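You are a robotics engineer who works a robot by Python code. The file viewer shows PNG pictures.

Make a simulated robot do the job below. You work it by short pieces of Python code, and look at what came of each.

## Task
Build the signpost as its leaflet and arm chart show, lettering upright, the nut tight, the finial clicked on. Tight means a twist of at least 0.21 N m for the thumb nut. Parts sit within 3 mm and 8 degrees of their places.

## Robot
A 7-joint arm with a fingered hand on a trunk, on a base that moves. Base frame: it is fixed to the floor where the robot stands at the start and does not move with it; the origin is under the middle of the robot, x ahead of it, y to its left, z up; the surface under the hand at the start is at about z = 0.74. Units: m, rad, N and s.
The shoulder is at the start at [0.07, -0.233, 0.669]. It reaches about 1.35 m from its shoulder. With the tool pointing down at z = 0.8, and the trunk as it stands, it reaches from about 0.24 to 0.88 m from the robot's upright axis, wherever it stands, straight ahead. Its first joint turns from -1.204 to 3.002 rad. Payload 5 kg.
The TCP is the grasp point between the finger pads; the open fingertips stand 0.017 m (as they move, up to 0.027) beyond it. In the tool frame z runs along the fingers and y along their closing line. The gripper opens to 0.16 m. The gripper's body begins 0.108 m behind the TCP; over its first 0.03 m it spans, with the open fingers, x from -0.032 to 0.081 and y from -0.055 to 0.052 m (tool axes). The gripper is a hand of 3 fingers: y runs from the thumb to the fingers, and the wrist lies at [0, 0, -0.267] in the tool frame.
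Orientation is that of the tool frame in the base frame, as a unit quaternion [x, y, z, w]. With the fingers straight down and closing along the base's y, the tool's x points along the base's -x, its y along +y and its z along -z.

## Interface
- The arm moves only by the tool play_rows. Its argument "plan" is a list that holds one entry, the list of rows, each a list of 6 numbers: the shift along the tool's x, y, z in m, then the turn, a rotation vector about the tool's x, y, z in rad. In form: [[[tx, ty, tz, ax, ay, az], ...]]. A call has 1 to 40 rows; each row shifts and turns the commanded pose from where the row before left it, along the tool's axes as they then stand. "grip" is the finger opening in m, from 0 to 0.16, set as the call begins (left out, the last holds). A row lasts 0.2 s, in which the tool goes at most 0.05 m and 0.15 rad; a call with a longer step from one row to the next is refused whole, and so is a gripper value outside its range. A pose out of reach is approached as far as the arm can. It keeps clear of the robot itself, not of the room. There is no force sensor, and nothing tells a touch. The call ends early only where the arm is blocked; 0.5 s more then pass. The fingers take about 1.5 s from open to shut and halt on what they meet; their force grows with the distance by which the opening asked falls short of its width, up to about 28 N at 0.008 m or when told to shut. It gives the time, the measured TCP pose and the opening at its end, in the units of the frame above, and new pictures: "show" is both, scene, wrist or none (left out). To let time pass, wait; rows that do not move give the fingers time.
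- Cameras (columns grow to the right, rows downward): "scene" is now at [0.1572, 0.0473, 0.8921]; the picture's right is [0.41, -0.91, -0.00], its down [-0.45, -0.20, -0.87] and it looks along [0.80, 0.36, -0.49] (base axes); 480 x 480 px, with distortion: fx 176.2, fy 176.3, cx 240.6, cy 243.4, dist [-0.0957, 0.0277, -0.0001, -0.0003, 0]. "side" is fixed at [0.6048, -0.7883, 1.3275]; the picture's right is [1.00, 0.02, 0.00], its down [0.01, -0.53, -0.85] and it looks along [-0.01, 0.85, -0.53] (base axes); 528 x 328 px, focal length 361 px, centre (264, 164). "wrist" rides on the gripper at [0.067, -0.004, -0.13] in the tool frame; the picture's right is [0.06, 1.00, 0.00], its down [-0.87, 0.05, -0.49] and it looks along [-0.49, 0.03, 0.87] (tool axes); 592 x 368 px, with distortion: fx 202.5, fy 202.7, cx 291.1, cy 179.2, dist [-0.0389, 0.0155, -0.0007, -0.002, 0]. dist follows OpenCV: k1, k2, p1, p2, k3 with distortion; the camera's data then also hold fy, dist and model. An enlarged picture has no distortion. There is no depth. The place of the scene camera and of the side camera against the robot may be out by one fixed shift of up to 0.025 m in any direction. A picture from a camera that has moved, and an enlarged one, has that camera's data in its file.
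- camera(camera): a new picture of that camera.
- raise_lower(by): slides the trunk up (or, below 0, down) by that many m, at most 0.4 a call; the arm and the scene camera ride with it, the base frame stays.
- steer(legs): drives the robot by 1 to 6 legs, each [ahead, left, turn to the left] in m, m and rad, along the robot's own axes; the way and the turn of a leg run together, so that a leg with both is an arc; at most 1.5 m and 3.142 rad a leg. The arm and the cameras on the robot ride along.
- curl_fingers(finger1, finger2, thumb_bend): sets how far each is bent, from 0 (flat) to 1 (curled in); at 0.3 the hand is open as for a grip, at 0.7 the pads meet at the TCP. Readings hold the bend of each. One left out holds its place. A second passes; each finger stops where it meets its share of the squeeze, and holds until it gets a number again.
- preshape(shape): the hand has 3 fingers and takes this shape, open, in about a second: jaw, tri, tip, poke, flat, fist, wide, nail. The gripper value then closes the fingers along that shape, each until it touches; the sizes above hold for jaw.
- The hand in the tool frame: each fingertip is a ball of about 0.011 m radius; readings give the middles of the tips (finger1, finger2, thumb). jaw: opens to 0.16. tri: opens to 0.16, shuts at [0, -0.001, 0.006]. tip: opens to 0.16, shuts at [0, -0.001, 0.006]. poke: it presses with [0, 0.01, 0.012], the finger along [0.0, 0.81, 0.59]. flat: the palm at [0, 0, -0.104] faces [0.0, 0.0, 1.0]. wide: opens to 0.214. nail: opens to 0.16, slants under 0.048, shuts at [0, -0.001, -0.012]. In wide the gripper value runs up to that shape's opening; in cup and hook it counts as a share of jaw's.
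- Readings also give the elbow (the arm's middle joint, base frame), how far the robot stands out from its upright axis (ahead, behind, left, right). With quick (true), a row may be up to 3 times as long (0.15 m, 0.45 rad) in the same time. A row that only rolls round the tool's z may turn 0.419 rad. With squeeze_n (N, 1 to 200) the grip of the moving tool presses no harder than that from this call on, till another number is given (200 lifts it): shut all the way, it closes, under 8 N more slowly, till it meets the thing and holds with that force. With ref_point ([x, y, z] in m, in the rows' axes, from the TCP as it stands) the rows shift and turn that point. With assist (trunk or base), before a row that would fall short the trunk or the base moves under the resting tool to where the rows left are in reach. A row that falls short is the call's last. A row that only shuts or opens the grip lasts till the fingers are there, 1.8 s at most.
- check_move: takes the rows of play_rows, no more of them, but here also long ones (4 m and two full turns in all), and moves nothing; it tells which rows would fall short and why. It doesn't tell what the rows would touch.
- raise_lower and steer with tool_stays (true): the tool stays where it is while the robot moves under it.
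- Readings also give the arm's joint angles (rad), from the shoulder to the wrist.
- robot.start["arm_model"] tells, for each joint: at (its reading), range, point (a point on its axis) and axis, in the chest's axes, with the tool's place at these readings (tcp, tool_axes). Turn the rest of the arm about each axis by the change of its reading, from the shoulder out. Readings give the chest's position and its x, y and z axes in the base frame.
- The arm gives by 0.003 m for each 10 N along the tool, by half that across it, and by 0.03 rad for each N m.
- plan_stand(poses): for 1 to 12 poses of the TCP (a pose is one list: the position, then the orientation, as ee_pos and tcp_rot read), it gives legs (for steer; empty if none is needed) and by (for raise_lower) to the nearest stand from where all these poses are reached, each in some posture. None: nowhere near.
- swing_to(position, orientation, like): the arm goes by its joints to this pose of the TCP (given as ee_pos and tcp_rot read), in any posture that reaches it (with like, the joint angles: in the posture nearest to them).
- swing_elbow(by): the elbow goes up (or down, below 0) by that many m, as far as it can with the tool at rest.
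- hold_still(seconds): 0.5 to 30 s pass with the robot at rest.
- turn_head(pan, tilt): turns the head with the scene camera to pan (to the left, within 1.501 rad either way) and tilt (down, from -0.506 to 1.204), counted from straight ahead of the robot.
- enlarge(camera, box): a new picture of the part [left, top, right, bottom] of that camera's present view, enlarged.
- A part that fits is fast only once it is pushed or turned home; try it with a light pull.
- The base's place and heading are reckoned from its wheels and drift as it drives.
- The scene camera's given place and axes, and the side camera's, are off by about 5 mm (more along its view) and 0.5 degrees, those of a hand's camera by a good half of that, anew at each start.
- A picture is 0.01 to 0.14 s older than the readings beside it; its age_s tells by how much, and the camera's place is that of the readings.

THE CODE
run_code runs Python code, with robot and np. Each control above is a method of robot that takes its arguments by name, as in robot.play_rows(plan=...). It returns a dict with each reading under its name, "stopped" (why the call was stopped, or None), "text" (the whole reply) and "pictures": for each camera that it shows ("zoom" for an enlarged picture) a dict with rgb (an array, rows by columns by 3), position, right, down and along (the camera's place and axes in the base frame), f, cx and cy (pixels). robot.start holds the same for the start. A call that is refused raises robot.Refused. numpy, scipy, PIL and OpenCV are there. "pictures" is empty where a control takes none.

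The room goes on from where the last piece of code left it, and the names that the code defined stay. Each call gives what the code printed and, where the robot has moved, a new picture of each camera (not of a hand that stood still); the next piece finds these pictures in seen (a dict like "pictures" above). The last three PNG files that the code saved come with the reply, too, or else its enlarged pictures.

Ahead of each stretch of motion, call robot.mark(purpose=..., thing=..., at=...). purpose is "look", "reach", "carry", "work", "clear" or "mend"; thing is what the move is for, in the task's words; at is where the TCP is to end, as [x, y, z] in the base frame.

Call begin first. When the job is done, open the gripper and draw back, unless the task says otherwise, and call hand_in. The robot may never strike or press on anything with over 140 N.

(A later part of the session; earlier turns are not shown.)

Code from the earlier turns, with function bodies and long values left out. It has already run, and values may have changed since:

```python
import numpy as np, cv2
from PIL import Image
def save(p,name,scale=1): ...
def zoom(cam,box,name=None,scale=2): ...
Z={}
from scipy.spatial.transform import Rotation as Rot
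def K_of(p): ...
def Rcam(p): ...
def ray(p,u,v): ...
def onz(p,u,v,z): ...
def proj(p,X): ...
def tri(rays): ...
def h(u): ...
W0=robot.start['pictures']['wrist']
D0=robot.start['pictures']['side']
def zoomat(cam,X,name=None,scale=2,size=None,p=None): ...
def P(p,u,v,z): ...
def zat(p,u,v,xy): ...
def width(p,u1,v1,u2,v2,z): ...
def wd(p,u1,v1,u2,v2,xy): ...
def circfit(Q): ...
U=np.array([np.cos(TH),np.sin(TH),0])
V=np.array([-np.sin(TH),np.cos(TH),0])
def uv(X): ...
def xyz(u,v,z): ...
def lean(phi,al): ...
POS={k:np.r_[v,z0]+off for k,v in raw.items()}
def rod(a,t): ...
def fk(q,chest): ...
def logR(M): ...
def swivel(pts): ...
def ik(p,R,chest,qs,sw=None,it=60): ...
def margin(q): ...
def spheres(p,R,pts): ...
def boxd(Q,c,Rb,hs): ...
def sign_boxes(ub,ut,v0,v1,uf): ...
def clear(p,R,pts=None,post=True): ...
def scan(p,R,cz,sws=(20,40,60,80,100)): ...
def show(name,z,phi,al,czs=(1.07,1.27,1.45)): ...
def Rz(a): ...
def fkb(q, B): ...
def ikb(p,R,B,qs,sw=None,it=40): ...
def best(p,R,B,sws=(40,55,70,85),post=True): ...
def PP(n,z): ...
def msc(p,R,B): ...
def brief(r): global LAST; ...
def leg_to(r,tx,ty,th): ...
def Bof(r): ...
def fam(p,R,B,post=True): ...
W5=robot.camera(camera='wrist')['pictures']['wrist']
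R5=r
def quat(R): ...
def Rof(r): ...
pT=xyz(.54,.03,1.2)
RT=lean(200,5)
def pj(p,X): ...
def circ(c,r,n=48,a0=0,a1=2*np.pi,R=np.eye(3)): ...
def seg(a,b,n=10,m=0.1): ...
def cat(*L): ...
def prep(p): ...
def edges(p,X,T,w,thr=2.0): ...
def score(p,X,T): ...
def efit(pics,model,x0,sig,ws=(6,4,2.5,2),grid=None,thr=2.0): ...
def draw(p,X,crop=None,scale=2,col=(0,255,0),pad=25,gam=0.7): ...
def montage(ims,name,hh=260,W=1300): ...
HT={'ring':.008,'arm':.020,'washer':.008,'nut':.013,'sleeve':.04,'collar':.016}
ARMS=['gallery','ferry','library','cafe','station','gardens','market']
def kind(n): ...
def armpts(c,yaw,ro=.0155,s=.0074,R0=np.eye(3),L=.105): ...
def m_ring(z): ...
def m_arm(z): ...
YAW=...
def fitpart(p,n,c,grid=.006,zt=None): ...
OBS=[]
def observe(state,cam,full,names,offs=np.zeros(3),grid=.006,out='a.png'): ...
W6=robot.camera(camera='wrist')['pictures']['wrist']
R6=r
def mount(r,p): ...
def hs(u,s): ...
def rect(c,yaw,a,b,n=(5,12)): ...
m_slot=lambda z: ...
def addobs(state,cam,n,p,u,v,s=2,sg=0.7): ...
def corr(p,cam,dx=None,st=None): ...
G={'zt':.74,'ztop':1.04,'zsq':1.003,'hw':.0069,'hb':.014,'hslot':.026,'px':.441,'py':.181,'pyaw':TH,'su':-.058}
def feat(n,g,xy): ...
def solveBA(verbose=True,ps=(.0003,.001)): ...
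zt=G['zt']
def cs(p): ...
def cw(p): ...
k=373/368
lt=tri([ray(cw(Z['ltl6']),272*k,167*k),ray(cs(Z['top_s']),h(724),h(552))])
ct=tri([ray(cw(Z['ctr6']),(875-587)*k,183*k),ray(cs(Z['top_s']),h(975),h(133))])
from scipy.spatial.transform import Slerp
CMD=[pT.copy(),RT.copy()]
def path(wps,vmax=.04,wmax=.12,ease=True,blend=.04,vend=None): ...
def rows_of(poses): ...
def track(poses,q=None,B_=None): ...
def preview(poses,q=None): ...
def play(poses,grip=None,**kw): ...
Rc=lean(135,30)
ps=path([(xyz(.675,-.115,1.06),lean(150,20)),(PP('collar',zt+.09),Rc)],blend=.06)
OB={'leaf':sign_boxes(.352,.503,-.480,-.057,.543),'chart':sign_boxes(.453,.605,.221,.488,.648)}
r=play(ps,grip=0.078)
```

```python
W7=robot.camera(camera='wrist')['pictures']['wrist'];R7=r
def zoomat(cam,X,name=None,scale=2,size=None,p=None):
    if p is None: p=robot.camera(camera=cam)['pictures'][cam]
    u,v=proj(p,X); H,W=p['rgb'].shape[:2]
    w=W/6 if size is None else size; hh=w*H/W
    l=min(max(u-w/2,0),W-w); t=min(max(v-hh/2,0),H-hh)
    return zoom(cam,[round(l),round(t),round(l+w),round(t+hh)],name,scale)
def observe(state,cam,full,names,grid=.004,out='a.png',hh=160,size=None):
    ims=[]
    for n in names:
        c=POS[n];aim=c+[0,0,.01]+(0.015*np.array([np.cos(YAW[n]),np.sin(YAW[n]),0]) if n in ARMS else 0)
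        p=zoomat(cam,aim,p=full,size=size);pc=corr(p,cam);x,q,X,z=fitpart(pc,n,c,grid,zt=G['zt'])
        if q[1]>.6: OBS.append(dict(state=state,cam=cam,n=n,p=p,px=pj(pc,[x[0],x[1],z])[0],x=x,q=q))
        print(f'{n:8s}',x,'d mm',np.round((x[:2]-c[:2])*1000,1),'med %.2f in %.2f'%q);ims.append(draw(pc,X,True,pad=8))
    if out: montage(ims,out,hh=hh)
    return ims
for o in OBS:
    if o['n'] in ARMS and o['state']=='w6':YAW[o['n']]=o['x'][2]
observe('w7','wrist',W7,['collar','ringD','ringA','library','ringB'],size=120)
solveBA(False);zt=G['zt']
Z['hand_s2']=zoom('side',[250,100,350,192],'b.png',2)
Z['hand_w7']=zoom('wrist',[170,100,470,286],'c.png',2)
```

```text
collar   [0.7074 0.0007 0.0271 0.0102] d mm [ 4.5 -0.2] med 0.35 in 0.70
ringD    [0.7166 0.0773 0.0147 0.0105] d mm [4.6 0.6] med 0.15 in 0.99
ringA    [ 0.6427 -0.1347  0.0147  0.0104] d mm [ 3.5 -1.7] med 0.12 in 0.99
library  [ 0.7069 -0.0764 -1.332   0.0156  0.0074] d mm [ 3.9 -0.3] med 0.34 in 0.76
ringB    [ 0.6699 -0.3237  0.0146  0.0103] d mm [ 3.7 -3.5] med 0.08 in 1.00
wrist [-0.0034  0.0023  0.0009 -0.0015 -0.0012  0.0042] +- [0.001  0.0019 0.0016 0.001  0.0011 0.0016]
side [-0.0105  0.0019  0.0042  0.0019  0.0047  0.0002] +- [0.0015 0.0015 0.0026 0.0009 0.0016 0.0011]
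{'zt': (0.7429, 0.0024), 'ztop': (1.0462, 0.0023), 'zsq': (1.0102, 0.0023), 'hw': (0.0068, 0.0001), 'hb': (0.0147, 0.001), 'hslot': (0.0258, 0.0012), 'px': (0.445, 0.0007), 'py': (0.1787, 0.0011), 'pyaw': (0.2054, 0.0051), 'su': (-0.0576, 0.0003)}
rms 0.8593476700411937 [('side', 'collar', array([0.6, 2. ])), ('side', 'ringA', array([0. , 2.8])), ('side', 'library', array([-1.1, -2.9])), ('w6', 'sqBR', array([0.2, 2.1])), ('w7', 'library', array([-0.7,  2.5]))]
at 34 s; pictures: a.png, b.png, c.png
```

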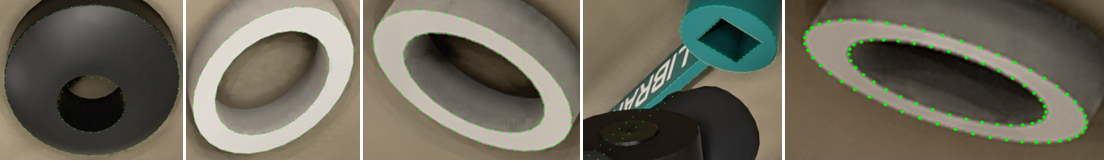

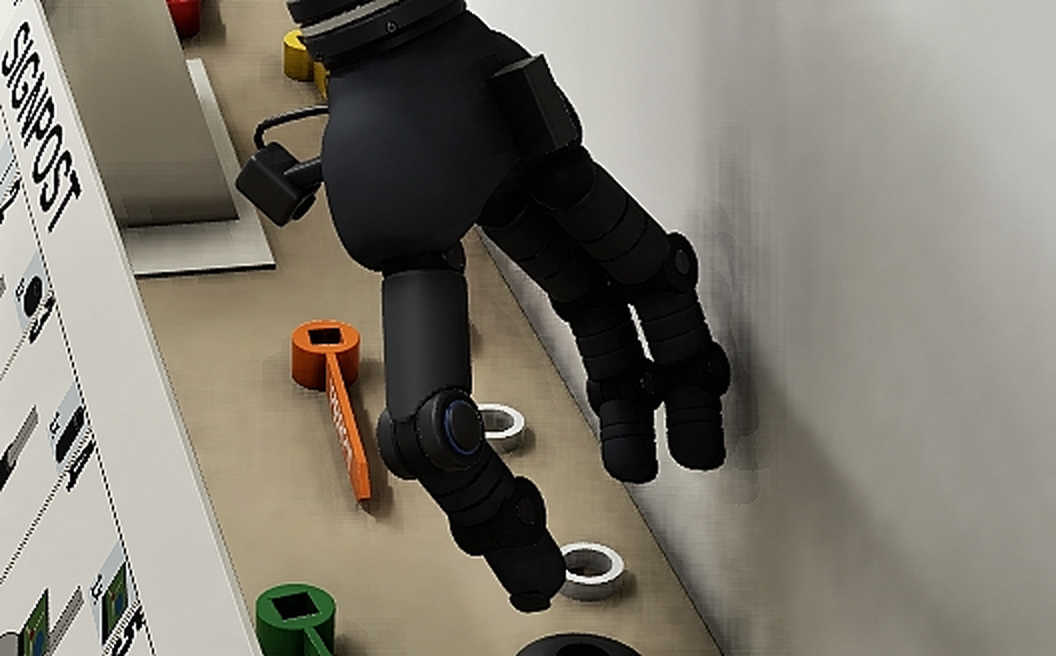

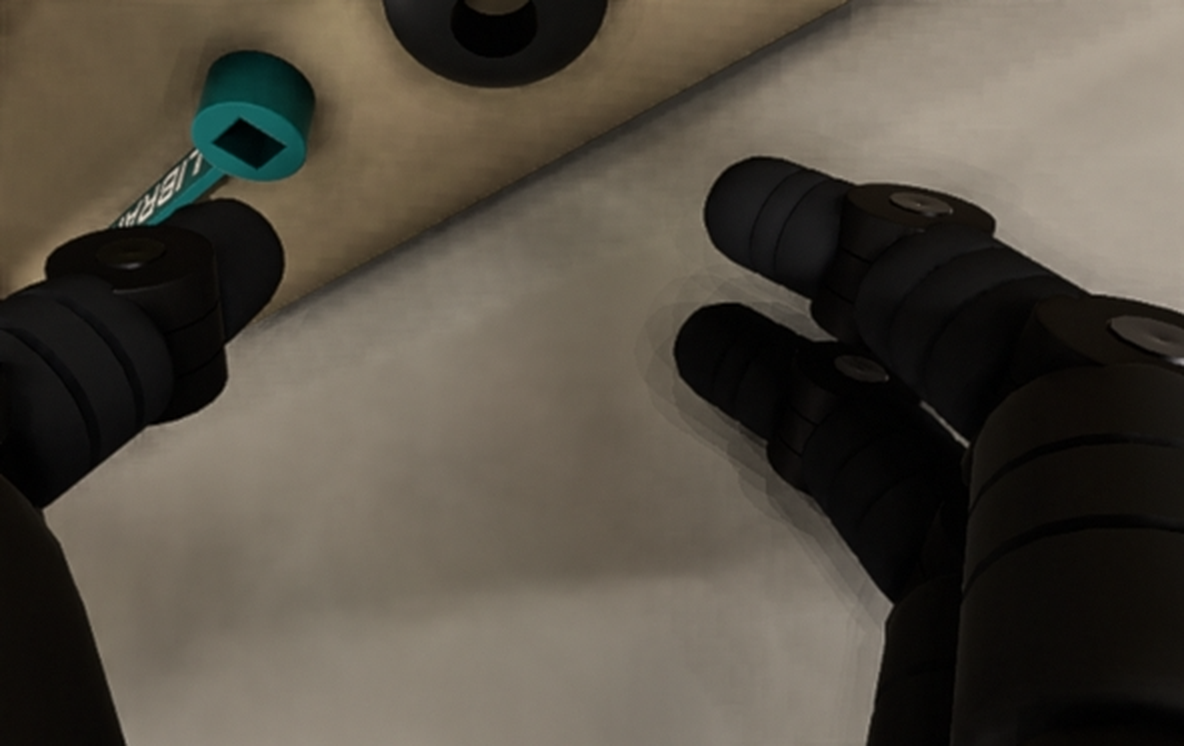

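```python
MOUNTS=[mount(robot.start,W0),mount(R5,W5),mount(R6,W6),mount(R7,W7)]
def mnt(): return np.mean([m[0] for m in MOUNTS],0),Rot.from_rotvec(np.mean([m[1] for m in MOUNTS],0)).as_matrix()
print(np.array([m[0] for m in MOUNTS]),np.array([m[1] for m in MOUNTS]))
def toolpose(W):
    t,Rm=mnt();R=Rot.from_matrix(Rcam(W)).as_matrix()@Rm.T;return np.array(W['position'])-R@t,R
def sil(p,c,r,dirn,half=80,n=24):
    v=c-p['position'];d=np.linalg.norm(v);v=v/d;e1=dirn-v*(dirn@v);e1/=np.linalg.norm(e1);e2=np.cross(v,e1)
    a=np.radians(np.linspace(-half,half,n))[:,None];rr=r*np.sqrt(1-(r/d)**2);cc=c-v*r*r/d
    return cc+rr*(np.cos(a)*e1+np.sin(a)*e2),-np.sin(a)*e1+np.cos(a)*e2
def fittip(p,c,dirn,half=80,rs=.0006):
    m=lambda x,p:sil(p,c+p['right']*x[0]+p['down']*x[1],x[2],dirn,half)
    x,q=efit([p],m,[0,0,.011],[.005,.005,rs],grid=.003,ws=(4,3,2));return x,q,m(x,p)[0],c+p['right']*x[0]+p['down']*x[1]
tp,tR=toolpose(W7);print(tp,R7['ee_pos'])
tips=np.array(R7['fingertips']);ims=[];TIPO=[]
for cam,key in[('wrist','hand_w7'),('side','hand_s2')]:
    pc=corr(Z[key],cam)
    for i in range(3):
        c=tp+tR@tips[i];dirn=tR@np.array([0,-.35*np.sign(tips[i][1]),1.])
        x,q,X,cc=fittip(pc,c,dirn,90 if i<2 else 70);print(cam,i,x*1000,q);ims.append(draw(pc,X,True,pad=14,gam=.5));TIPO.append((cam,key,i,pj(pc,cc)[0]))
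montage(ims,'a.png',hh=200)
```

```text
[[ 0.0676 -0.0053 -0.1307]
 [ 0.0663 -0.0046 -0.1304]
 [ 0.0671 -0.0046 -0.1296]
 [ 0.065  -0.0039 -0.1294]] [[-0.4158 -0.3891  1.4745]
 [-0.413  -0.3868  1.4744]
 [-0.4109 -0.3884  1.4723]
 [-0.4106 -0.3895  1.4727]]
[0.7036 0.0009 0.8296] [0.7021, 0.0014, 0.8295]
wrist 0 [-0.5022  2.044  10.2082] (0.15229550227942176, 1.0)
wrist 1 [-0.0353  3.0967 10.276 ] (0.12864176944331115, 1.0)
wrist 2 [-1.8572  3.5428 11.5142] (0.1589487488881734, 1.0)
side 0 [ 0.0296 -1.9516 10.6083] (0.7030704419783389, 0.7083333333333334)
side 1 [-0.0099 -2.5468 10.2843] (0.42797259654425557, 0.75)
side 2 [-0.3833  0.2388 12.1262] (0.28412900477439035, 0.7083333333333334)
at 34 s; pictures: a.png
```

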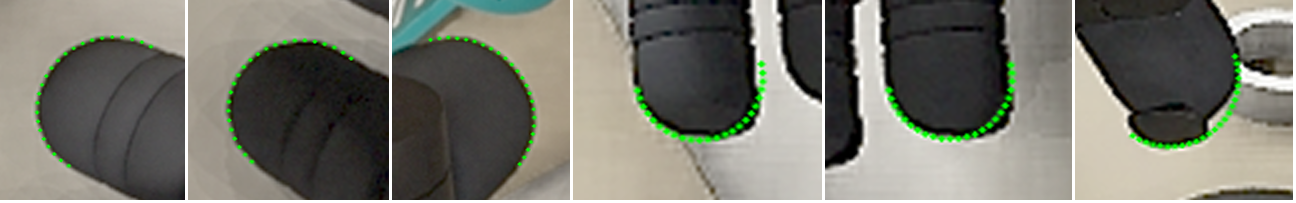

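```python
FIX={}
_feat=feat
def feat(n,g,xy): return FIX[n] if n in FIX else _feat(n,g,xy)
for i in range(3): FIX[f'tip7_{i}']=tp+tR@tips[i]
for cam,key,i,px in TIPO:
    if cam=='side' and i==2: continue
    OBS.append(dict(state='w7' if cam=='wrist' else 'side',cam=cam,n=f'tip7_{i}',p=Z[key],px=px,sg=1.6))
solveBA(True);zt=G['zt']
print(uv(POS['collar']),uv(POS['post']))
def ontool(p,u,v,x,s=2):
    o,d=ray(p,hs(u,s),hs(v,s));o=tR.T@(o-tp);d=tR.T@d;return o+d*(x-o[0])/d[0]
p=cs(Z['hand_s2'])
print('thumb knuckle',ontool(p,462,428,-.017),'distal',ontool(p,529,512,-.014),'base',ontool(p,425,268,0),'nail',ontool(p,532,610,0))
print('f2 knuckle',ontool(p,682,262,-.031),'distal',ontool(p,719,369,-.028))
print('box',[ontool(p,*a,-.043) for a in[(540,55),(578,118),(530,160),(497,76)]])
p=cw(Z['hand_w7']);print('f1 distal',ontool(p,922,203,.028),'knuckle',ontool(p,1160,335,.031),'thumb distal',ontool(p,132,254,.014))
pc=cs(Z['hand_s1']);q=np.array(R7['joint angles']);pts=fkb(q,Bof(R7))[2]
for nm,a,b,c in[('J6',(351,115),(465,115),pts[5]),('flange',(407,222),(492,190),tp+tR@[0,0,-.2]),('link',(349,50),(458,40),(pts[4]+pts[5])/2)]:
    print(nm,np.hypot(a[0]-b[0],a[1]-b[1])/2/pc['f']*((c-pc['position'])@pc['along'])/2)
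print((pj(pc,pts[3:])+.5)*2)
for k,a in[('s1',(607,0)),('s1',(872,460)),('s3',(738,183))]: print('edge',uv(P(cs(Z[k]),*a,zt)))
montage([draw(corr(D0,'side')|{'rgb':seen['side']['rgb']},pts,scale=2)],'a.png',hh=500)
```

```text
wrist [-0.0031  0.0002  0.0024 -0.0011 -0.0003  0.0023] +- [0.0005 0.0005 0.0006 0.001  0.0011 0.0014]
side [-0.0089  0.0007  0.0021  0.0019  0.003  -0.0012] +- [0.0013 0.0011 0.0014 0.0009 0.0014 0.0009]
{'zt': (0.7399, 0.0005), 'ztop': (1.0436, 0.0006), 'zsq': (1.0075, 0.0006), 'hw': (0.0068, 0.0001), 'hb': (0.0147, 0.001), 'hslot': (0.0258, 0.0012), 'px': (0.4444, 0.0005), 'py': (0.1787, 0.0005), 'pyaw': (0.2082, 0.0049), 'su': (-0.0576, 0.0003)}
w0 [ 0.003   0.0001 -0.0011  0.0009  0.0009  0.0042]
w5 [ 0.     -0.0001  0.     -0.0014 -0.0006 -0.0007]
w6 [ 0.0002  0.0003  0.0003  0.0005 -0.0004  0.0004]
w7 [-0.0002  0.0001 -0.0005  0.0009  0.0003  0.0005]
rms 0.8603515074384591 [('side', 'ringA', array([0.2, 2.6])), ('side', 'library', array([-1., -3.])), ('w6', 'sqBR', array([0.2, 2.2])), ('w7', 'library', array([-0.8,  2.6]))]
[ 0.689  -0.1469  0.7399] [0.4718 0.0824 0.7399]
thumb knuckle [-0.017  -0.0756 -0.059 ] distal [-0.014  -0.0573 -0.0185] base [ 0.     -0.0376 -0.106 ] nail [ 0.     -0.0601  0.0163]
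f2 knuckle [-0.031  0.063 -0.058] distal [-0.028   0.0629 -0.0148]
box [array([-0.043 ,  0.0129, -0.1548]), array([-0.043 ,  0.0192, -0.1288]), array([-0.043 , -0.0167, -0.1269]), array([-0.043 , -0.0152, -0.1571])]
f1 distal [ 0.028   0.059  -0.0229] knuckle [ 0.031   0.0596 -0.0647] thumb distal [ 0.014  -0.0545 -0.0244]
J6 0.03763421617501252
flange 0.030647163005639345
link 0.03521331365725395
[[-224.3554 -526.3668]
 [ 402.9693  -39.6443]
 [ 406.8671  111.3724]
 [ 441.1654  188.4588]]
edge [ 0.7507 -0.2354  0.7399]
edge [ 0.7487 -0.481   0.7399]
edge [0.7535 0.6564 0.7399]
at 34 s; pictures: a.png
```

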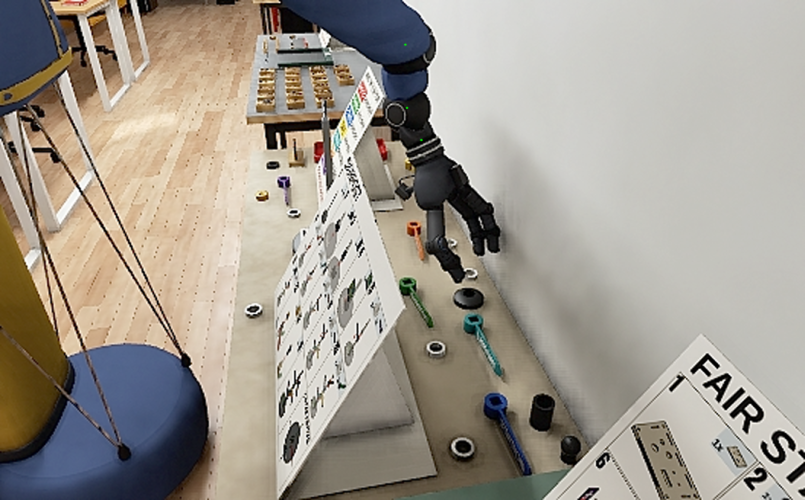

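```python
GRIP=[.078]
def handsph(w):
    yt=w/2+.011;k=.078-w;L=[]
    for x in(.0155,-.0155):
        a=np.array([[x,yt,.0065,.0105],[x,yt+.012+.1*k,-.019,.013],[x,.061-.2*k,-.061,.0145],[x,.038,-.105,.015]]);L+=[a[0],a[1],a[2],a[3],(a[1]+a[2])/2,(a[2]+a[3])/2]
    a=np.array([[0,-yt-.001,.005,.012],[0,-(yt+.007+.1*k),-.021,.015],[0,-(.072-.2*k),-.06,.017],[0,-.038,-.105,.016]]);L+=[a[0],a[1],a[2],a[3],(a[1]+a[2])/2,(a[2]+a[3])/2]
    L+=[(0,y,z,.033) for y in(-.022,0,.02) for z in(-.135,-.155)]+[(-.035,y,z,.009) for y in(-.011,0,.011) for z in(-.133,-.15)]+[(.072,-.004,-.135,.016),(.086,-.004,-.158,.016),(.05,0,-.14,.01),(0,0,-.195,.033),(0,0,-.23,.035),(0,0,-.267,.044)]
    return np.array(L)
def spheres(p,R,pts):
    H=handsph(GRIP[0]);S=[np.c_[H[:,:3]@R.T+p,H[:,3]]]
    if pts is not None:
        S.append(np.array([np.r_[pts[5]+(pts[4]-pts[5])*t,rr] for t,rr in((.5,.04),(1,.052))]))
        S.append(np.array([np.r_[pts[4]+(pts[3]-pts[4])*t,.05+.012*t] for t in np.linspace(0.1,1,10)]))
    return np.vstack(S)
POSTUV=uv(POS['post'])[:2];WALL=.751
def clear(p,R,pts=None,post=True):
    S=spheres(p,R,pts);Q=np.c_[S[:,:3]@U,S[:,:3]@V,S[:,2]];r=S[:,3];o={}
    for k in OB:o[k]=min((boxd(Q,*b)-r).min() for b in OB[k])
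    o['wall']=(WALL-Q[:,0]-r).min()
    if post:
        d=np.hypot(np.linalg.norm(Q[:,:2]-POSTUV,axis=1),np.maximum(Q[:,2]-1.044,0))-.009-r;o['post']=d[1:].min()
    return o
F1=np.array([.0146,0,.0066]);TB=np.array([.0006,0,.005])
def pinch(c,phi,al,D):
    """tool pose whose thumb and finger1 ball centres lie level, either side of c, D apart"""
    dy=np.sqrt(D*D-.014**2);a=F1+[0,dy/2-.0005,0];b=TB+[0,-dy/2-.0005,0];y=(a-b)/np.linalg.norm(a-b)
    x=np.cross(y,[0,0,1.]);x/=np.linalg.norm(x);Rl=np.array([x,y,np.cross(x,y)]).T
    R=lean(phi,al)@Rl.T;m=(a+b)/2;return np.array(c)-R@m,R,m
GRIP[0]=.064
for phi in(135,145,150,155,160,170):
    p,R,m=pinch(PP('collar',zt+.012),phi,30,.075);q,e=ikb(p,R,Bof(LAST),LAST['joint angles'],np.radians(62))
    tips_=handsph(.064)[[0,6,12],:3]@R.T+p
    print(phi,{k:int(v*1000) for k,v in clear(p,R,fkb(q,Bof(LAST))[2]).items()},np.round(q,2),'tip z',tips_[:,2]-zt,'ringD',np.linalg.norm((tips_-POS['ringD'])[:,:2],axis=1).min()-.025,'lib',np.linalg.norm((tips_-POS['library'])[:,:2],axis=1).min()-.027)
GRIP[0]=.078;print('now',clear(tp,tR,pts))
```

```text
135 {'leaf': 42, 'chart': 236, 'wall': 1, 'post': 129} [ 1.53  0.71 -2.14  1.5  -0.95 -0.51  1.76] tip z [0.0124 0.0275 0.0116] ringD 0.016489423162816305 lib 0.019705716813217884
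145 {'leaf': 29, 'chart': 255, 'wall': 6, 'post': 139} [ 1.53  0.77 -2.15  1.54 -0.84 -0.52  1.54] tip z [0.0124 0.0275 0.0116] ringD 0.010950262564214941 lib 0.013209962052466311
150 {'leaf': 23, 'chart': 265, 'wall': 9, 'post': 145} [ 1.53  0.8  -2.15  1.56 -0.78 -0.51  1.42] tip z [0.0124 0.0275 0.0116] ringD 0.008925024239835239 lib 0.010474168769681807
155 {'leaf': 15, 'chart': 276, 'wall': 11, 'post': 151} [ 1.53  0.82 -2.15  1.57 -0.72 -0.5   1.31] tip z [0.0124 0.0275 0.0116] ringD 0.007551415839973388 lib 0.008221741047681145
160 {'leaf': 4, 'chart': 287, 'wall': 13, 'post': 159} [ 1.53  0.85 -2.15  1.58 -0.67 -0.48  1.19] tip z [0.0124 0.0275 0.0116] ringD 0.006924575689767537 lib 0.006568741088328122
170 {'leaf': -5, 'chart': 309, 'wall': 18, 'post': 177} [ 1.52  0.89 -2.15  1.58 -0.58 -0.41  0.96] tip z [0.0124 0.0275 0.0116] ringD 0.008043551451985036 lib 0.005443923548063816
now {'leaf': np.float64(0.05598280377753492), 'chart': np.float64(0.23581088059747957), 'wall': np.float64(0.0029760003768707476), 'post': np.float64(0.12964509317443307)}
at 34 s; pictures: none, as the robot has not moved
```

```python
GRIP[0]=.064
pg,Rg,mC=pinch(PP('collar',zt+.0128),145,30,.075)
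ps=path([(pg+[0,0,.035],Rg),(pg,Rg)],vmax=.025,blend=.015,vend=.006);preview(ps)
r=play(ps,grip=.064)
def look(name='a.png',X=None,size=(88,180),gam=.7,hh=400):
    X=np.array(LAST['ee_pos']) if X is None else X
    W=robot.camera(camera='wrist')['pictures']['wrist'];MOUNTS.append(mount(LAST,W))
    zs=zoomat('side',X,p=cs(D0),size=size[0]);zw=zoomat('wrist',X,p=cw(W),size=size[1])
    if name: montage([(255*(z['rgb']/255.)**gam).astype(np.uint8) for z in(zs,zw)],name,hh=hh,W=1400)
    return W,zs,zw
W,zs,zw=look(X=PP('collar',zt+.012),size=(88,240));print(toolpose(W)[0]-CMD[0])
```

```text
rows 5 margin 0.39 J3 row 0 err 0.0001 {'leaf': (29, 3), 'chart': (241, 0), 'wall': (6, 2), 'post': (130, 0)} end q [ 1.54  0.76 -2.17  1.54 -0.83 -0.51  1.55] sw 61
t 35.0 stopped None pos [0.7066, -0.0017, 0.7636] uv [ 0.6908 -0.1486  0.7636] rot [0.28, 0.925, -0.022, 0.257] grip 0.064
 q [ 1.557  0.761 -2.178  1.543 -0.843 -0.511  1.557] margin 0.39 J3 sw 61 chest [-0.2547, 0.2457, 1.3661] base [-0.2572, 0.2538, 0.214]
 err mm [-0.7989  1.1077  2.1222] rot mrad [-6.6704  5.1133 -6.5485] tips [[0.0153, 0.043, 0.0054], [-0.0158, 0.0429, 0.0061], [-0.0003, -0.0427, 0.0041]]
[ 0.0005 -0.0004  0.0018]
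at 35 s; pictures: scene, wrist, side, a.png
```

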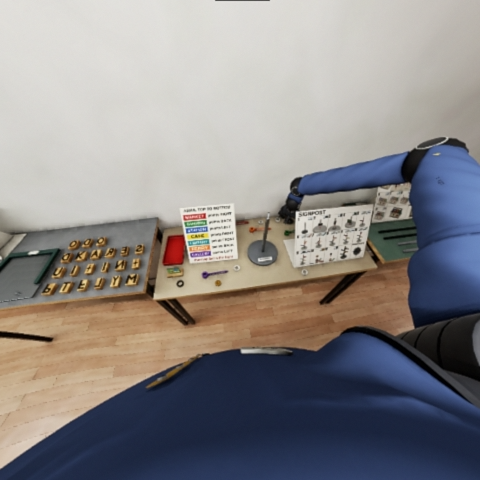

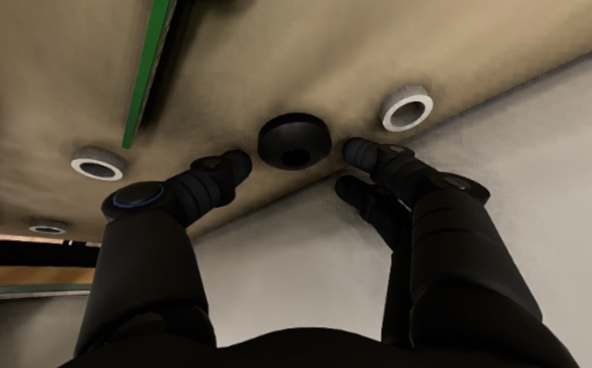

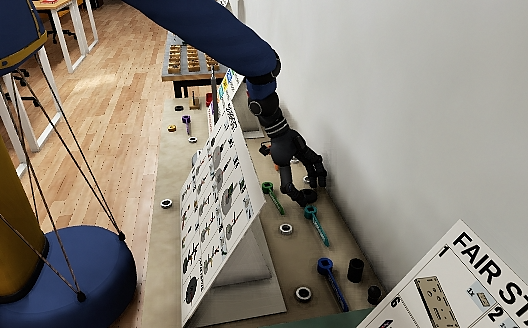

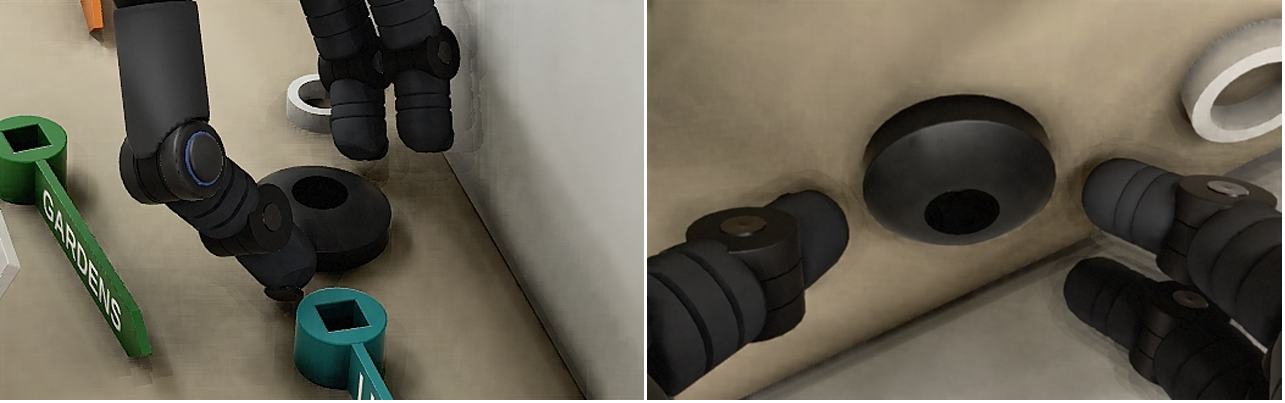

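```python
tp,tR=toolpose(W);tips=np.array(r['fingertips']);T=tips@tR.T+tp;print(T-[0,0,zt])
c=POS['collar']
X=np.vstack([circ(c,.027)[0],circ(c+[0,0,.008],.027)[0],T,T*[1,1,0]+[0,0,zt]])
pc=cs(zs);im=draw(pc,X,True,scale=5,gam=.5,pad=25)
pw=cw(zoomat('wrist',c+[0,0,.01],p=cw(W),size=170));im2=draw(pw,X,False,scale=2,gam=.5)
Image.fromarray(im).save('a.png');Image.fromarray(im2).save('b.png')
r2=robot.hold_still(seconds=0.5) if False else None
```

```text
[[ 0.7221  0.0398  0.0157]
 [ 0.7446  0.0238  0.0302]
 [ 0.6875 -0.0401  0.0155]]
at 35 s; pictures: a.png, b.png
```

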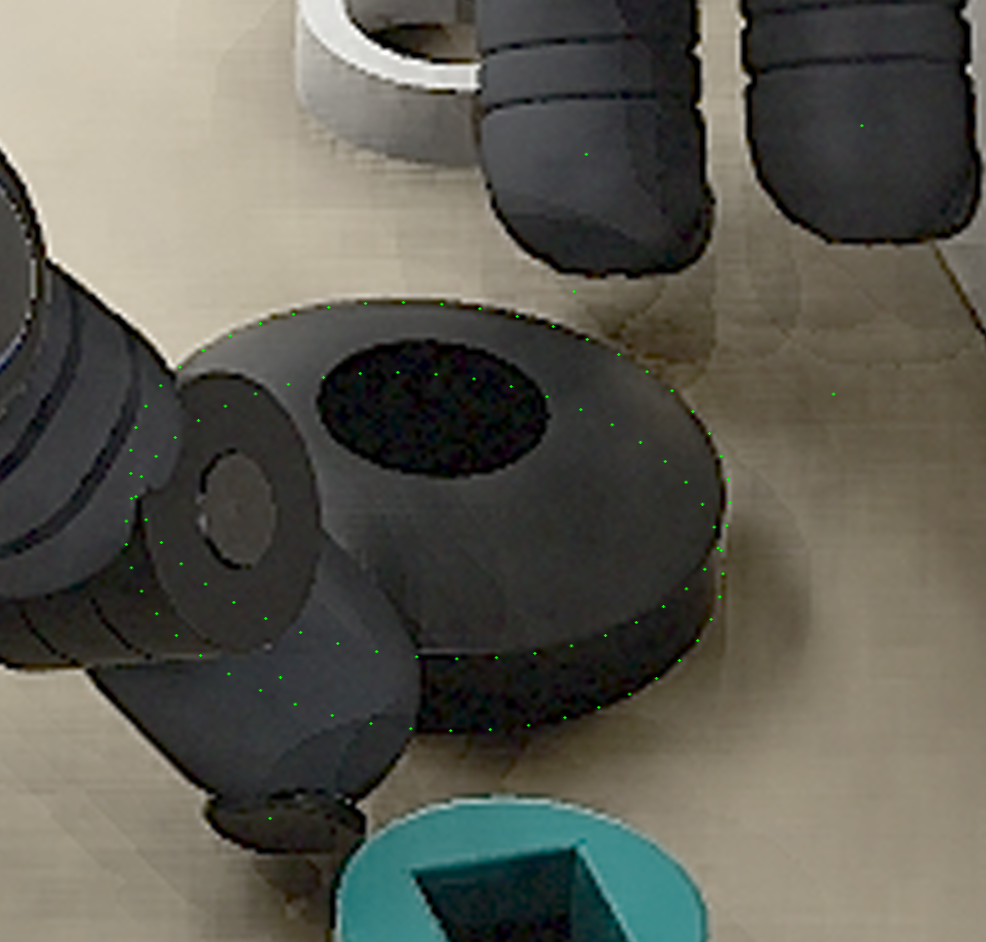

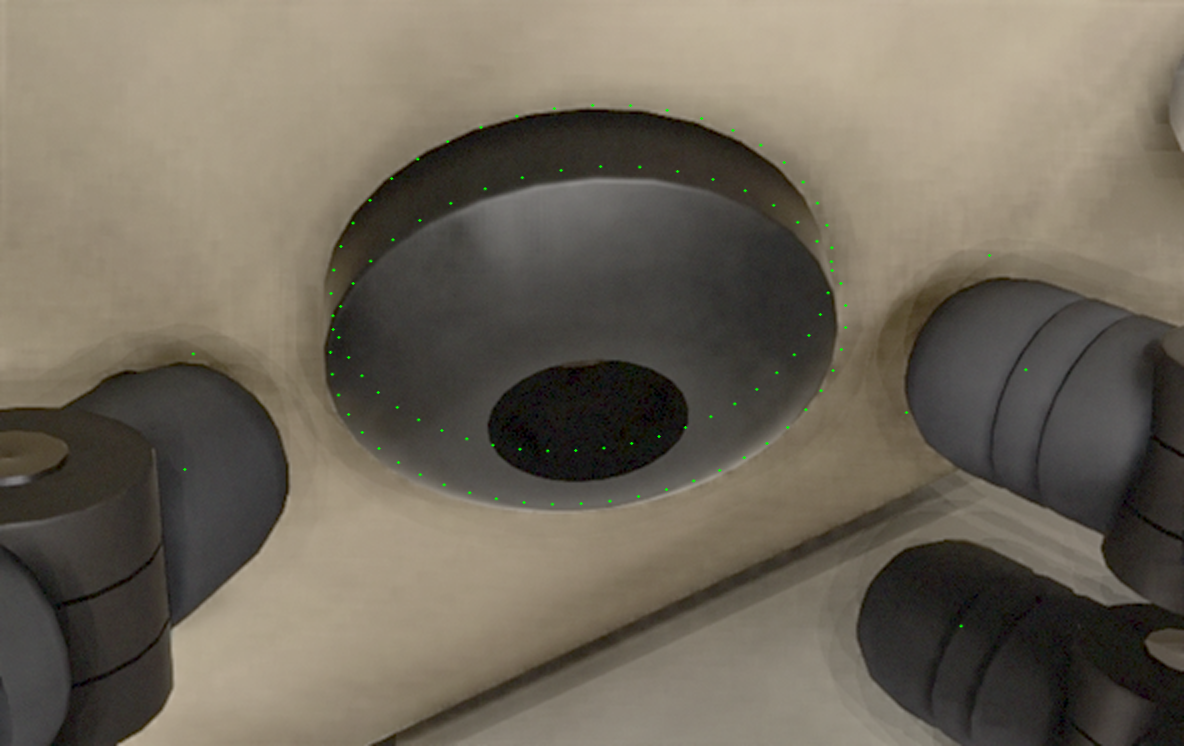

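```python
a=(pj(pc,X)+.5)*5-.5;l,t=np.maximum(a.min(0)-125,0).astype(int)
for nm,u,v,x in[('nail mid',285,835,0),('nail end a',209,814,.006),('nail end b',364,838,-.006),('nail low',290,853,0)]:
    for dx in(0,):
        n=ontool(pc,u+l,v+t,x+dx,5);print(nm,n,n-tips[2],'height',(tp+tR@n)[2]-zt)
for nm,u,v,x in[('f1 low',600,277,.0153),('f1 corner',705,255,.0153-.006)]:
    n=ontool(pc,u+l,v+t,x,5);print(nm,n,n-tips[0],'height',(tp+tR@n)[2]-zt)
print(r['bend'],r['text'][-400:])
qq=np.array(r['joint angles']);print('fk',fkb(qq,Bof(r))[0]-CMD[0], logR(fkb(qq,Bof(r))[1]@CMD[1].T))
qq=np.array(R7['joint angles']);print('fk before',fkb(qq,Bof(R7))[0]-PP('collar',.8296)*[0,0,1]-np.r_[R7['ee_pos'][:2],0])
```

```text
nail mid [ 0.     -0.051   0.0149] [ 0.0003 -0.0083  0.0108] height 0.005151019874139129
nail end a [ 0.006  -0.052   0.0114] [ 0.0063 -0.0093  0.0073] height 0.005128636885783466
nail end b [-0.006  -0.0487  0.0174] [-0.0057 -0.006   0.0133] height 0.006129145249814449
nail low [ 0.     -0.0515  0.0165] [ 0.0003 -0.0088  0.0124] height 0.0037378340047660163
f1 low [0.0153 0.0369 0.0152] [-0.     -0.0061  0.0098] height 0.006608511448424226
f1 corner [0.0093 0.0447 0.0188] [-0.006   0.0017  0.0134] height 0.007207546589576452
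[0.54, 0.54, 0.54] 0.511, 1.557]
elbow: [0.3521, -0.2268, 1.3381]
joints allow a turn about the tool's z of: [1.745, -4.712]
trunk travel left (down, up): [-0.759, 0.181]
robot x, y, heading: [-0.2572, 0.2538, 0.214]
stands out: [0.955, 0.28, 0.28, 0.704]
chest position: [-0.2547, 0.2457, 1.3661]
chest axes: [[0.9775, 0.2108, -0.0039], [-0.2108, 0.9775, 0.0043], [0.0048, -0.0033, 1.0]]
head pan, tilt: [-0.15, 0.902]
fk [ 0.0014 -0.0025  0.007 ] [-0.0086 -0.0021 -0.0051]
fk before [ 0.0023 -0.0042  0.0056]
at 35 s; pictures: none, as the robot has not moved
```

```python
r=play([(CMD[0]+[0,0,-.0032],CMD[1])])
def grip(w,sq=None,n=1):
    kw={} if sq is None else {'squeeze_n':sq}
    r=robot.play_rows(plan=[[[0.]*6]*n],grip=float(w),**kw);global LAST;LAST=r
    print('grip',r['grip_width'],'t',r['t'],'bend',r['bend'],'tips',r['fingertips'],'err',(np.array(r['ee_pos'])-CMD[0])*1000);return r
r=grip(.043,10)
W,zs,zw=look('a.png',X=PP('collar',zt+.012),size=(88,200),hh=330)
robot.mark(purpose='carry',thing='collar',at=[float(x) for x in PP('post',.77)])
r=play([(CMD[0]+[0,0,d],CMD[1]) for d in(.004,.012,.022)])
W,zs,zw=look('b.png',X=PP('collar',zt+.03),size=(88,200),hh=330)
```

```text
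t 35.4 stopped None pos [0.7069, -0.0013, 0.7634] uv [ 0.6912 -0.1482  0.7634] rot [0.279, 0.925, -0.024, 0.257] grip 0.064
 q [ 1.555  0.756 -2.176  1.539 -0.85  -0.511  1.559] margin 0.39 J3 sw 61 chest [-0.2551, 0.2459, 1.3662] base [-0.2572, 0.2538, 0.214]
 err mm [-0.4989  1.5077  5.1222] rot mrad [-10.8889   6.2604  -5.7336] tips [[0.0153, 0.043, 0.0054], [-0.0158, 0.0429, 0.0061], [-0.0003, -0.0427, 0.0041]]
grip 0.0464 t 36.5 bend [0.58, 0.61, 0.59] tips [[0.0154, 0.0349, 0.0053], [-0.0153, 0.0287, 0.0051], [0.0009, -0.0309, 0.0028]] err [0.8011 1.7077 3.2222]
t 38.4 stopped None pos [0.7081, -0.0032, 0.7804] uv [ 0.692  -0.1504  0.7804] rot [0.28, 0.925, -0.019, 0.258] grip 0.042
 q [ 1.573  0.778 -2.162  1.566 -0.862 -0.511  1.555] margin 0.40 J3 sw 62 chest [-0.2533, 0.2446, 1.3665] base [-0.2572, 0.2538, 0.214]
 err mm [ 0.7011 -0.3923  0.1222] rot mrad [-1.6766  1.597  -4.9626] tips [[0.0149, 0.0324, 0.0057], [-0.0152, 0.0318, 0.0071], [-0.0008, -0.0341, 0.0046]]
at 38 s; pictures: scene, wrist, side, a.png, b.png
```

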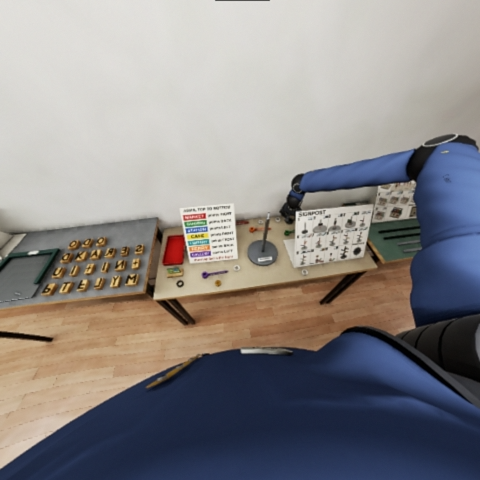

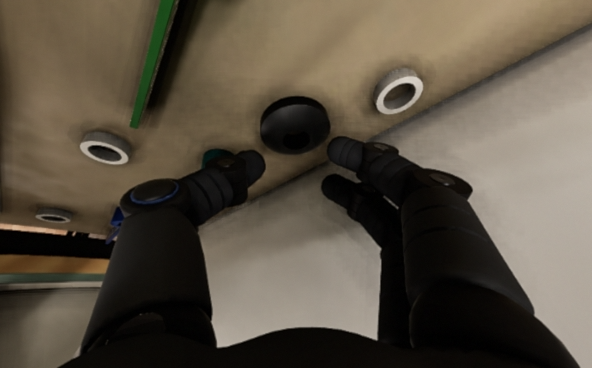

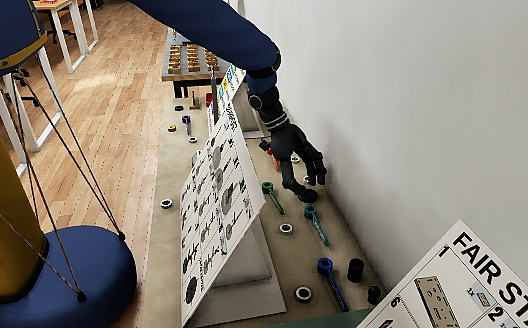

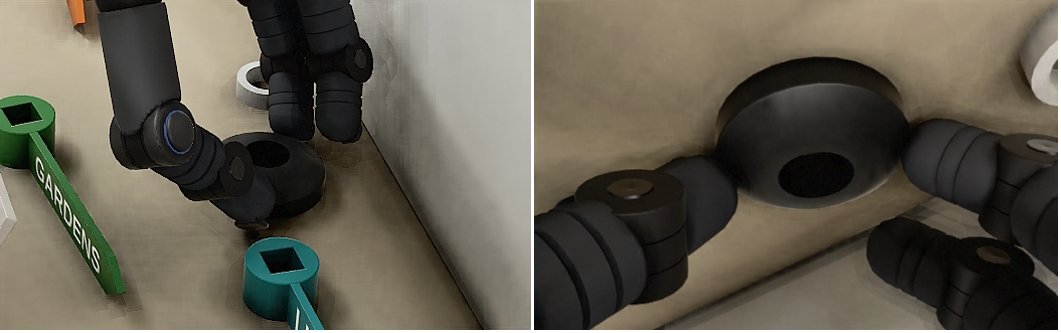

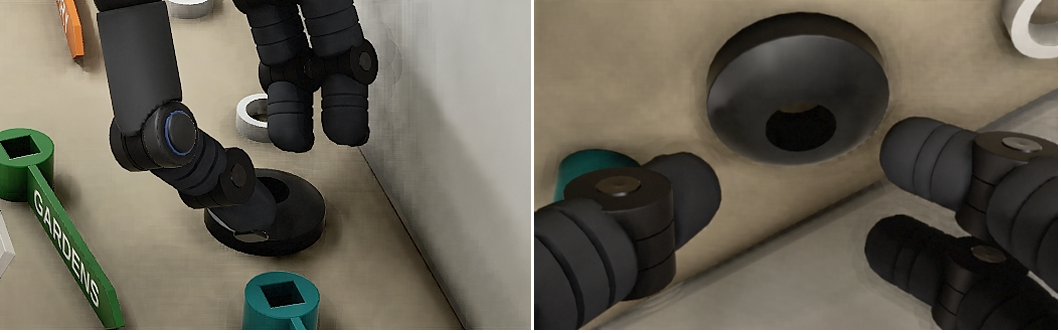

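```python
def refit(n,W=None,size=130,grid=.005,out=None,side=False):
    W=robot.camera(camera='wrist')['pictures']['wrist'] if W is None else W
    p=cw(zoomat('wrist',POS[n]+[0,0,.01],p=cw(W),size=size)) if not side else cs(zoomat('side',POS[n]+[0,0,.01],p=cs(D0)))
    x,q,X,z=fitpart(p,n,POS[n],grid,zt=G['zt']);print(n,x,'d mm',np.round((x[:2]-POS[n][:2])*1000,1),q)
    if out: montage([draw(p,X,True,pad=10)],out,hh=220)
    return x,q
HT['collar']=.017
x,q=refit('collar',W,out='a.png',grid=.007)
POS['collar'][:2]=x[:2]
def vgrasp(n,phi,hball,yoff,al=0):
    R=lean(phi,al);return np.r_[POS[n][:2],zt+hball]-R@[0,yoff,.0055],R
GRIP[0]=.066
for phi in(180,190,200,210):
    p,R=vgrasp('collar',phi,.012,.0015);q,e=ikb(p,R,Bof(LAST),LAST['joint angles'],np.radians(62))
    tips_=handsph(.066)[[0,6,12],:3]@R.T+p
    print(phi,{k:int(v*1000) for k,v in clear(p,R,fkb(q,Bof(LAST))[2]).items()},np.round(q,2),'ringD',np.linalg.norm((tips_-POS['ringD'])[:,:2],axis=1).min()-.025,'lib',np.linalg.norm((tips_-POS['library'])[:,:2],axis=1).min()-.027)
```

```text
collar [0.7063 0.002  0.0266 0.0097] d mm [1.8 2.4] (0.8246725266145706, 0.5681818181818182)
180 {'leaf': 56, 'chart': 328, 'wall': 15, 'post': 239} [ 1.52  0.67 -2.1   1.17 -1.03  0.18  0.56] ringD 0.003414566010810964 lib 0.008396991048334624
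190 {'leaf': 58, 'chart': 328, 'wall': 14, 'post': 237} [ 1.52  0.67 -2.1   1.16 -1.03  0.18  0.38] ringD 0.004318470202887958 lib 0.013692650859879762
200 {'leaf': 63, 'chart': 328, 'wall': 13, 'post': 234} [ 1.52  0.67 -2.1   1.16 -1.04  0.18  0.21] ringD 0.008349384757798228 lib 0.020578692231388546
210 {'leaf': 70, 'chart': 328, 'wall': 7, 'post': 233} [ 1.52  0.67 -2.1   1.16 -1.04  0.18  0.03] ringD 0.014465662011811181 lib 0.028299171984157778
at 38 s; pictures: a.png
```

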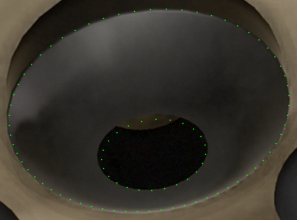

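```python
robot.mark(purpose='mend',thing='collar',at=[float(x) for x in PP('collar',zt+.018)])
pg,Rg=vgrasp('collar',200,.0135,.0015)
ps=path([(pg+[-.004,0,.04],lean(170,14)),(pg+[0,0,.035],Rg),(pg,Rg)],vmax=.03,wmax=.13,blend=.015,vend=.006);preview(ps)
r=play(ps,grip=.066)
W,zs,zw=look(X=PP('collar',zt+.012),size=(88,200),hh=330)
def tipsW(W,r):
    tp,tR=toolpose(W);return np.array(r['fingertips'])@tR.T+tp
print(tipsW(W,r)-POS['collar'],toolpose(W)[0]-CMD[0])
def m_collar(x,p):
    c=np.array([x[0],x[1],zt]);return cat(circ(c+[0,0,x[4]],x[2],64),circ(c+[0,0,x[5]],x[3],32))
pw=cw(zoomat('wrist',POS['collar']+[0,0,.01],p=cw(W),size=130));pside=cs(zs)
x,q=efit([pw,pside],m_collar,[*POS['collar'][:2],.0268,.0102,.009,.018],[.003,.003,.0003,.0003,.001,.002],ws=(8,5,3,2));print(x,q)
montage([draw(p,m_collar(x,p)[0],True,pad=10,gam=.5) for p in(pw,pside)],'b.png',hh=300)
```

```text
rows 14 margin 0.38 J5 row 10 err 0.0001 {'leaf': (12, 3), 'chart': (261, 0), 'wall': (7, 0), 'post': (145, 0)} end q [ 1.51  0.67 -2.08  1.16 -1.05  0.16  0.2 ] sw 63
t 41.6 stopped None pos [0.7072, -0.0004, 0.7586] uv [ 0.6917 -0.1474  0.7586] rot [-0.276, 0.961, -0.001, -0.001] grip 0.0653
 q [ 1.562  0.663 -2.164  1.183 -1.005  0.201  0.234] margin 0.40 J3 sw 59 chest [-0.2517, 0.2463, 1.3647] base [-0.2572, 0.2538, 0.214]
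 err mm [ 0.1509 -1.0929 -0.2932] rot mrad [-2.4742  1.3715  0.8416] tips [[0.0157, 0.0428, 0.0058], [-0.0149, 0.0433, 0.006], [0.0003, -0.0443, 0.0046]]
[[-0.0354  0.0252  0.0134]
 [-0.0097  0.0419  0.0131]
 [ 0.024  -0.0404  0.0147]] [-0.0001 -0.0014  0.0002]
[0.7051 0.0017 0.0268 0.0104 0.0078 0.0148] (0.43893849676379976, 0.828125)
at 42 s; pictures: scene, wrist, side, a.png, b.png
```

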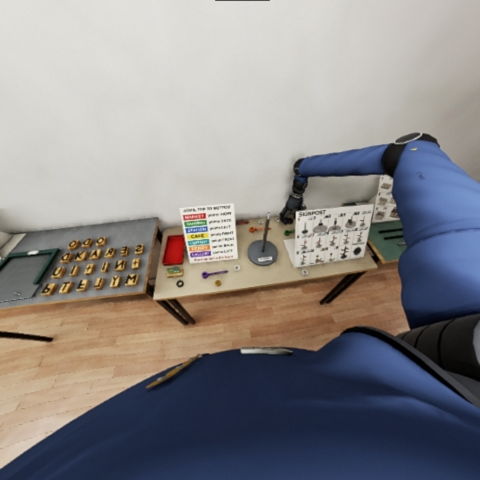

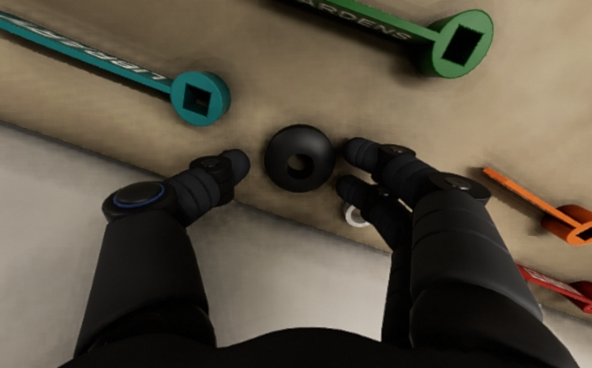

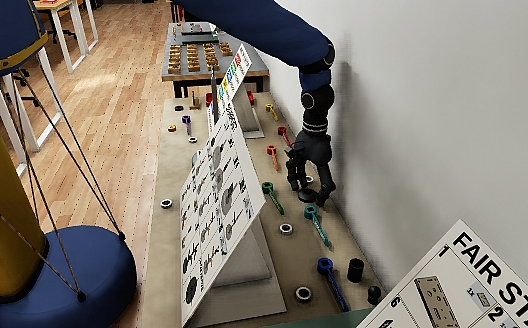

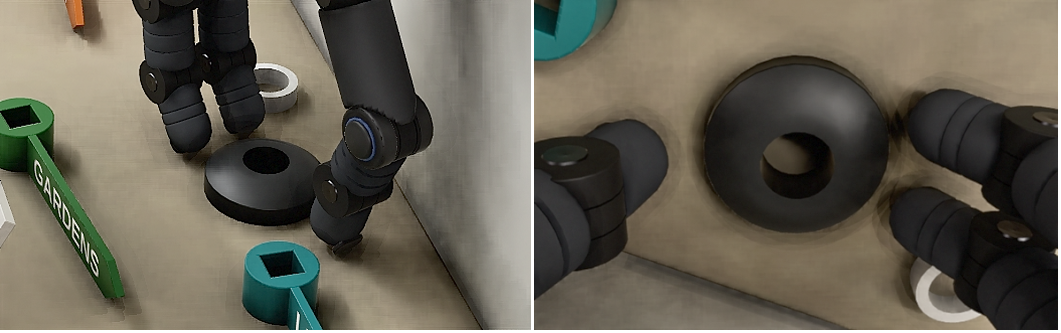

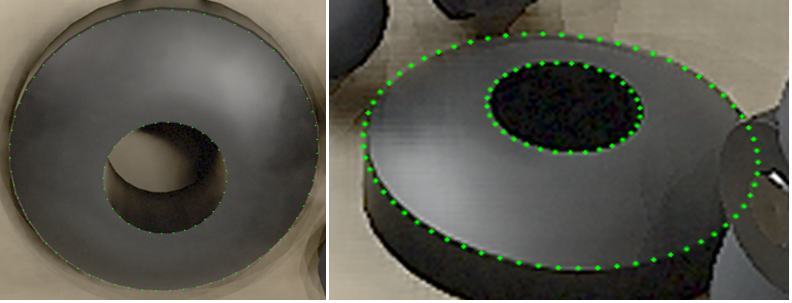

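```python
HT['collar']=.0155
r=play([(CMD[0]+[-.0008,.0015,-.003],CMD[1])])
W=robot.camera(camera='wrist')['pictures']['wrist'];print(tipsW(W,r)-POS['collar'],toolpose(W)[0]-CMD[0])
r=grip(.038,10)
W,zs,zw=look('a.png',X=PP('collar',zt+.012),size=(88,200),hh=330);print(tipsW(W,r)-POS['collar'],toolpose(W)[0]-CMD[0])
```

```text
t 42.1 stopped None pos [0.7064, 0.0009, 0.7587] uv [ 0.6912 -0.146   0.7587] rot [-0.276, 0.961, 0.0, 0.0] grip 0.0652
 q [ 1.559  0.663 -2.161  1.183 -1.004  0.199  0.236] margin 0.40 J3 sw 59 chest [-0.2519, 0.2461, 1.3642] base [-0.2572, 0.2538, 0.214]
 err mm [ 0.1509 -1.2929  2.8068] rot mrad [0.     0.     0.8416] tips [[0.0157, 0.0428, 0.0058], [-0.0145, 0.042, 0.006], [0.0003, -0.0443, 0.0046]]
[[-0.0349  0.0277  0.0124]
 [-0.0089  0.0431  0.0122]
 [ 0.0244 -0.0379  0.0136]] [ 0.0012 -0.0005  0.0022]
grip 0.0462 t 43.1 bend [0.59, 0.59, 0.58] tips [[0.0144, 0.033, 0.0057], [-0.0146, 0.032, 0.0061], [-0.0003, -0.0338, 0.004]] err [ 0.0509 -0.7929  2.6068]
[[-0.0287  0.0205  0.0124]
 [-0.0037  0.035   0.012 ]
 [ 0.0192 -0.0283  0.0141]] [ 0.001  -0.0001  0.0021]
at 43 s; pictures: scene, wrist, side, a.png
```

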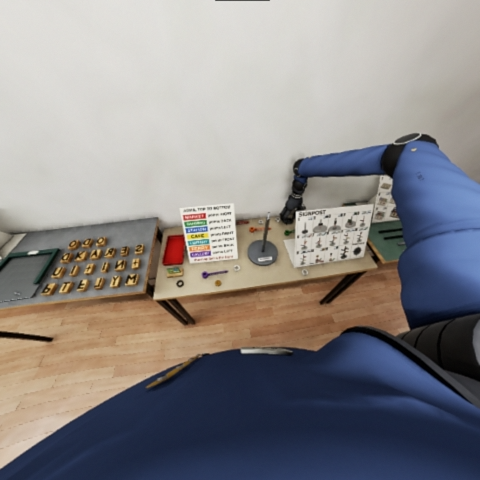

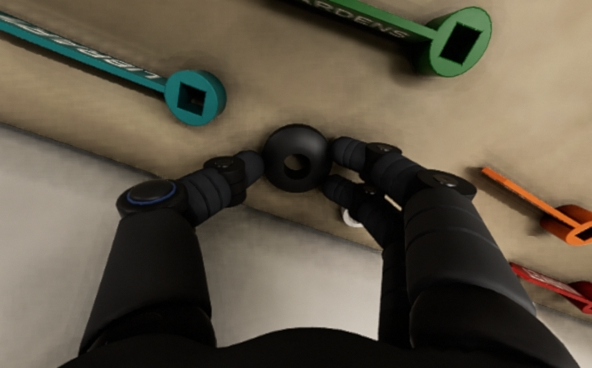

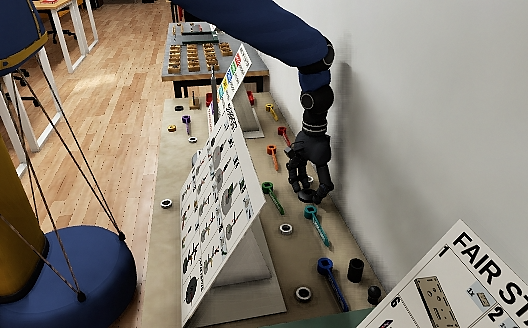

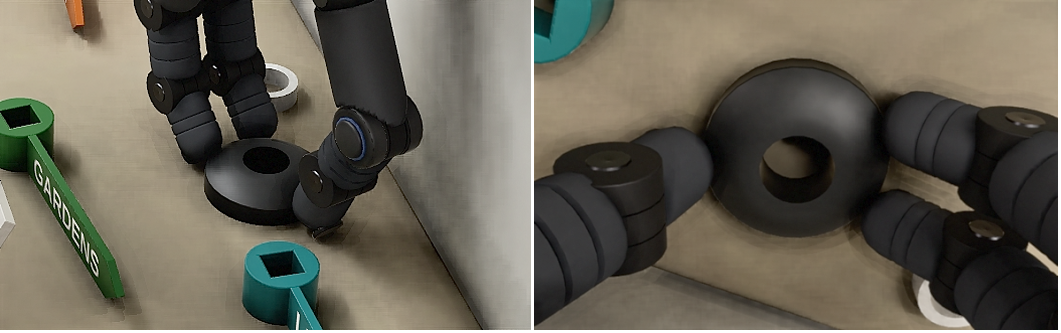

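```python
robot.mark(purpose='carry',thing='collar',at=[float(x) for x in PP('post',.955)])
r=play([(CMD[0]+[0,0,d],CMD[1]) for d in(.004,.010,.018,.026)])
W,zs,zw=look('a.png',X=PP('collar',zt+.03),size=(88,200),hh=330)
```

```text
t 44.4 stopped None pos [0.7056, 0.002, 0.783] uv [ 0.6906 -0.1447  0.783 ] rot [-0.276, 0.961, 0.0, 0.0] grip 0.0373
 q [ 1.59   0.677 -2.152  1.215 -1.033  0.194  0.241] margin 0.41 J3 sw 61 chest [-0.2515, 0.246, 1.364] base [-0.2572, 0.2538, 0.214]
 err mm [-0.6491 -0.1929  1.1068] rot mrad [0.     0.     0.8416] tips [[0.0154, 0.0294, 0.0058], [-0.0158, 0.0287, 0.006], [0.0001, -0.0318, 0.005]]
at 44 s; pictures: scene, wrist, side, a.png
```

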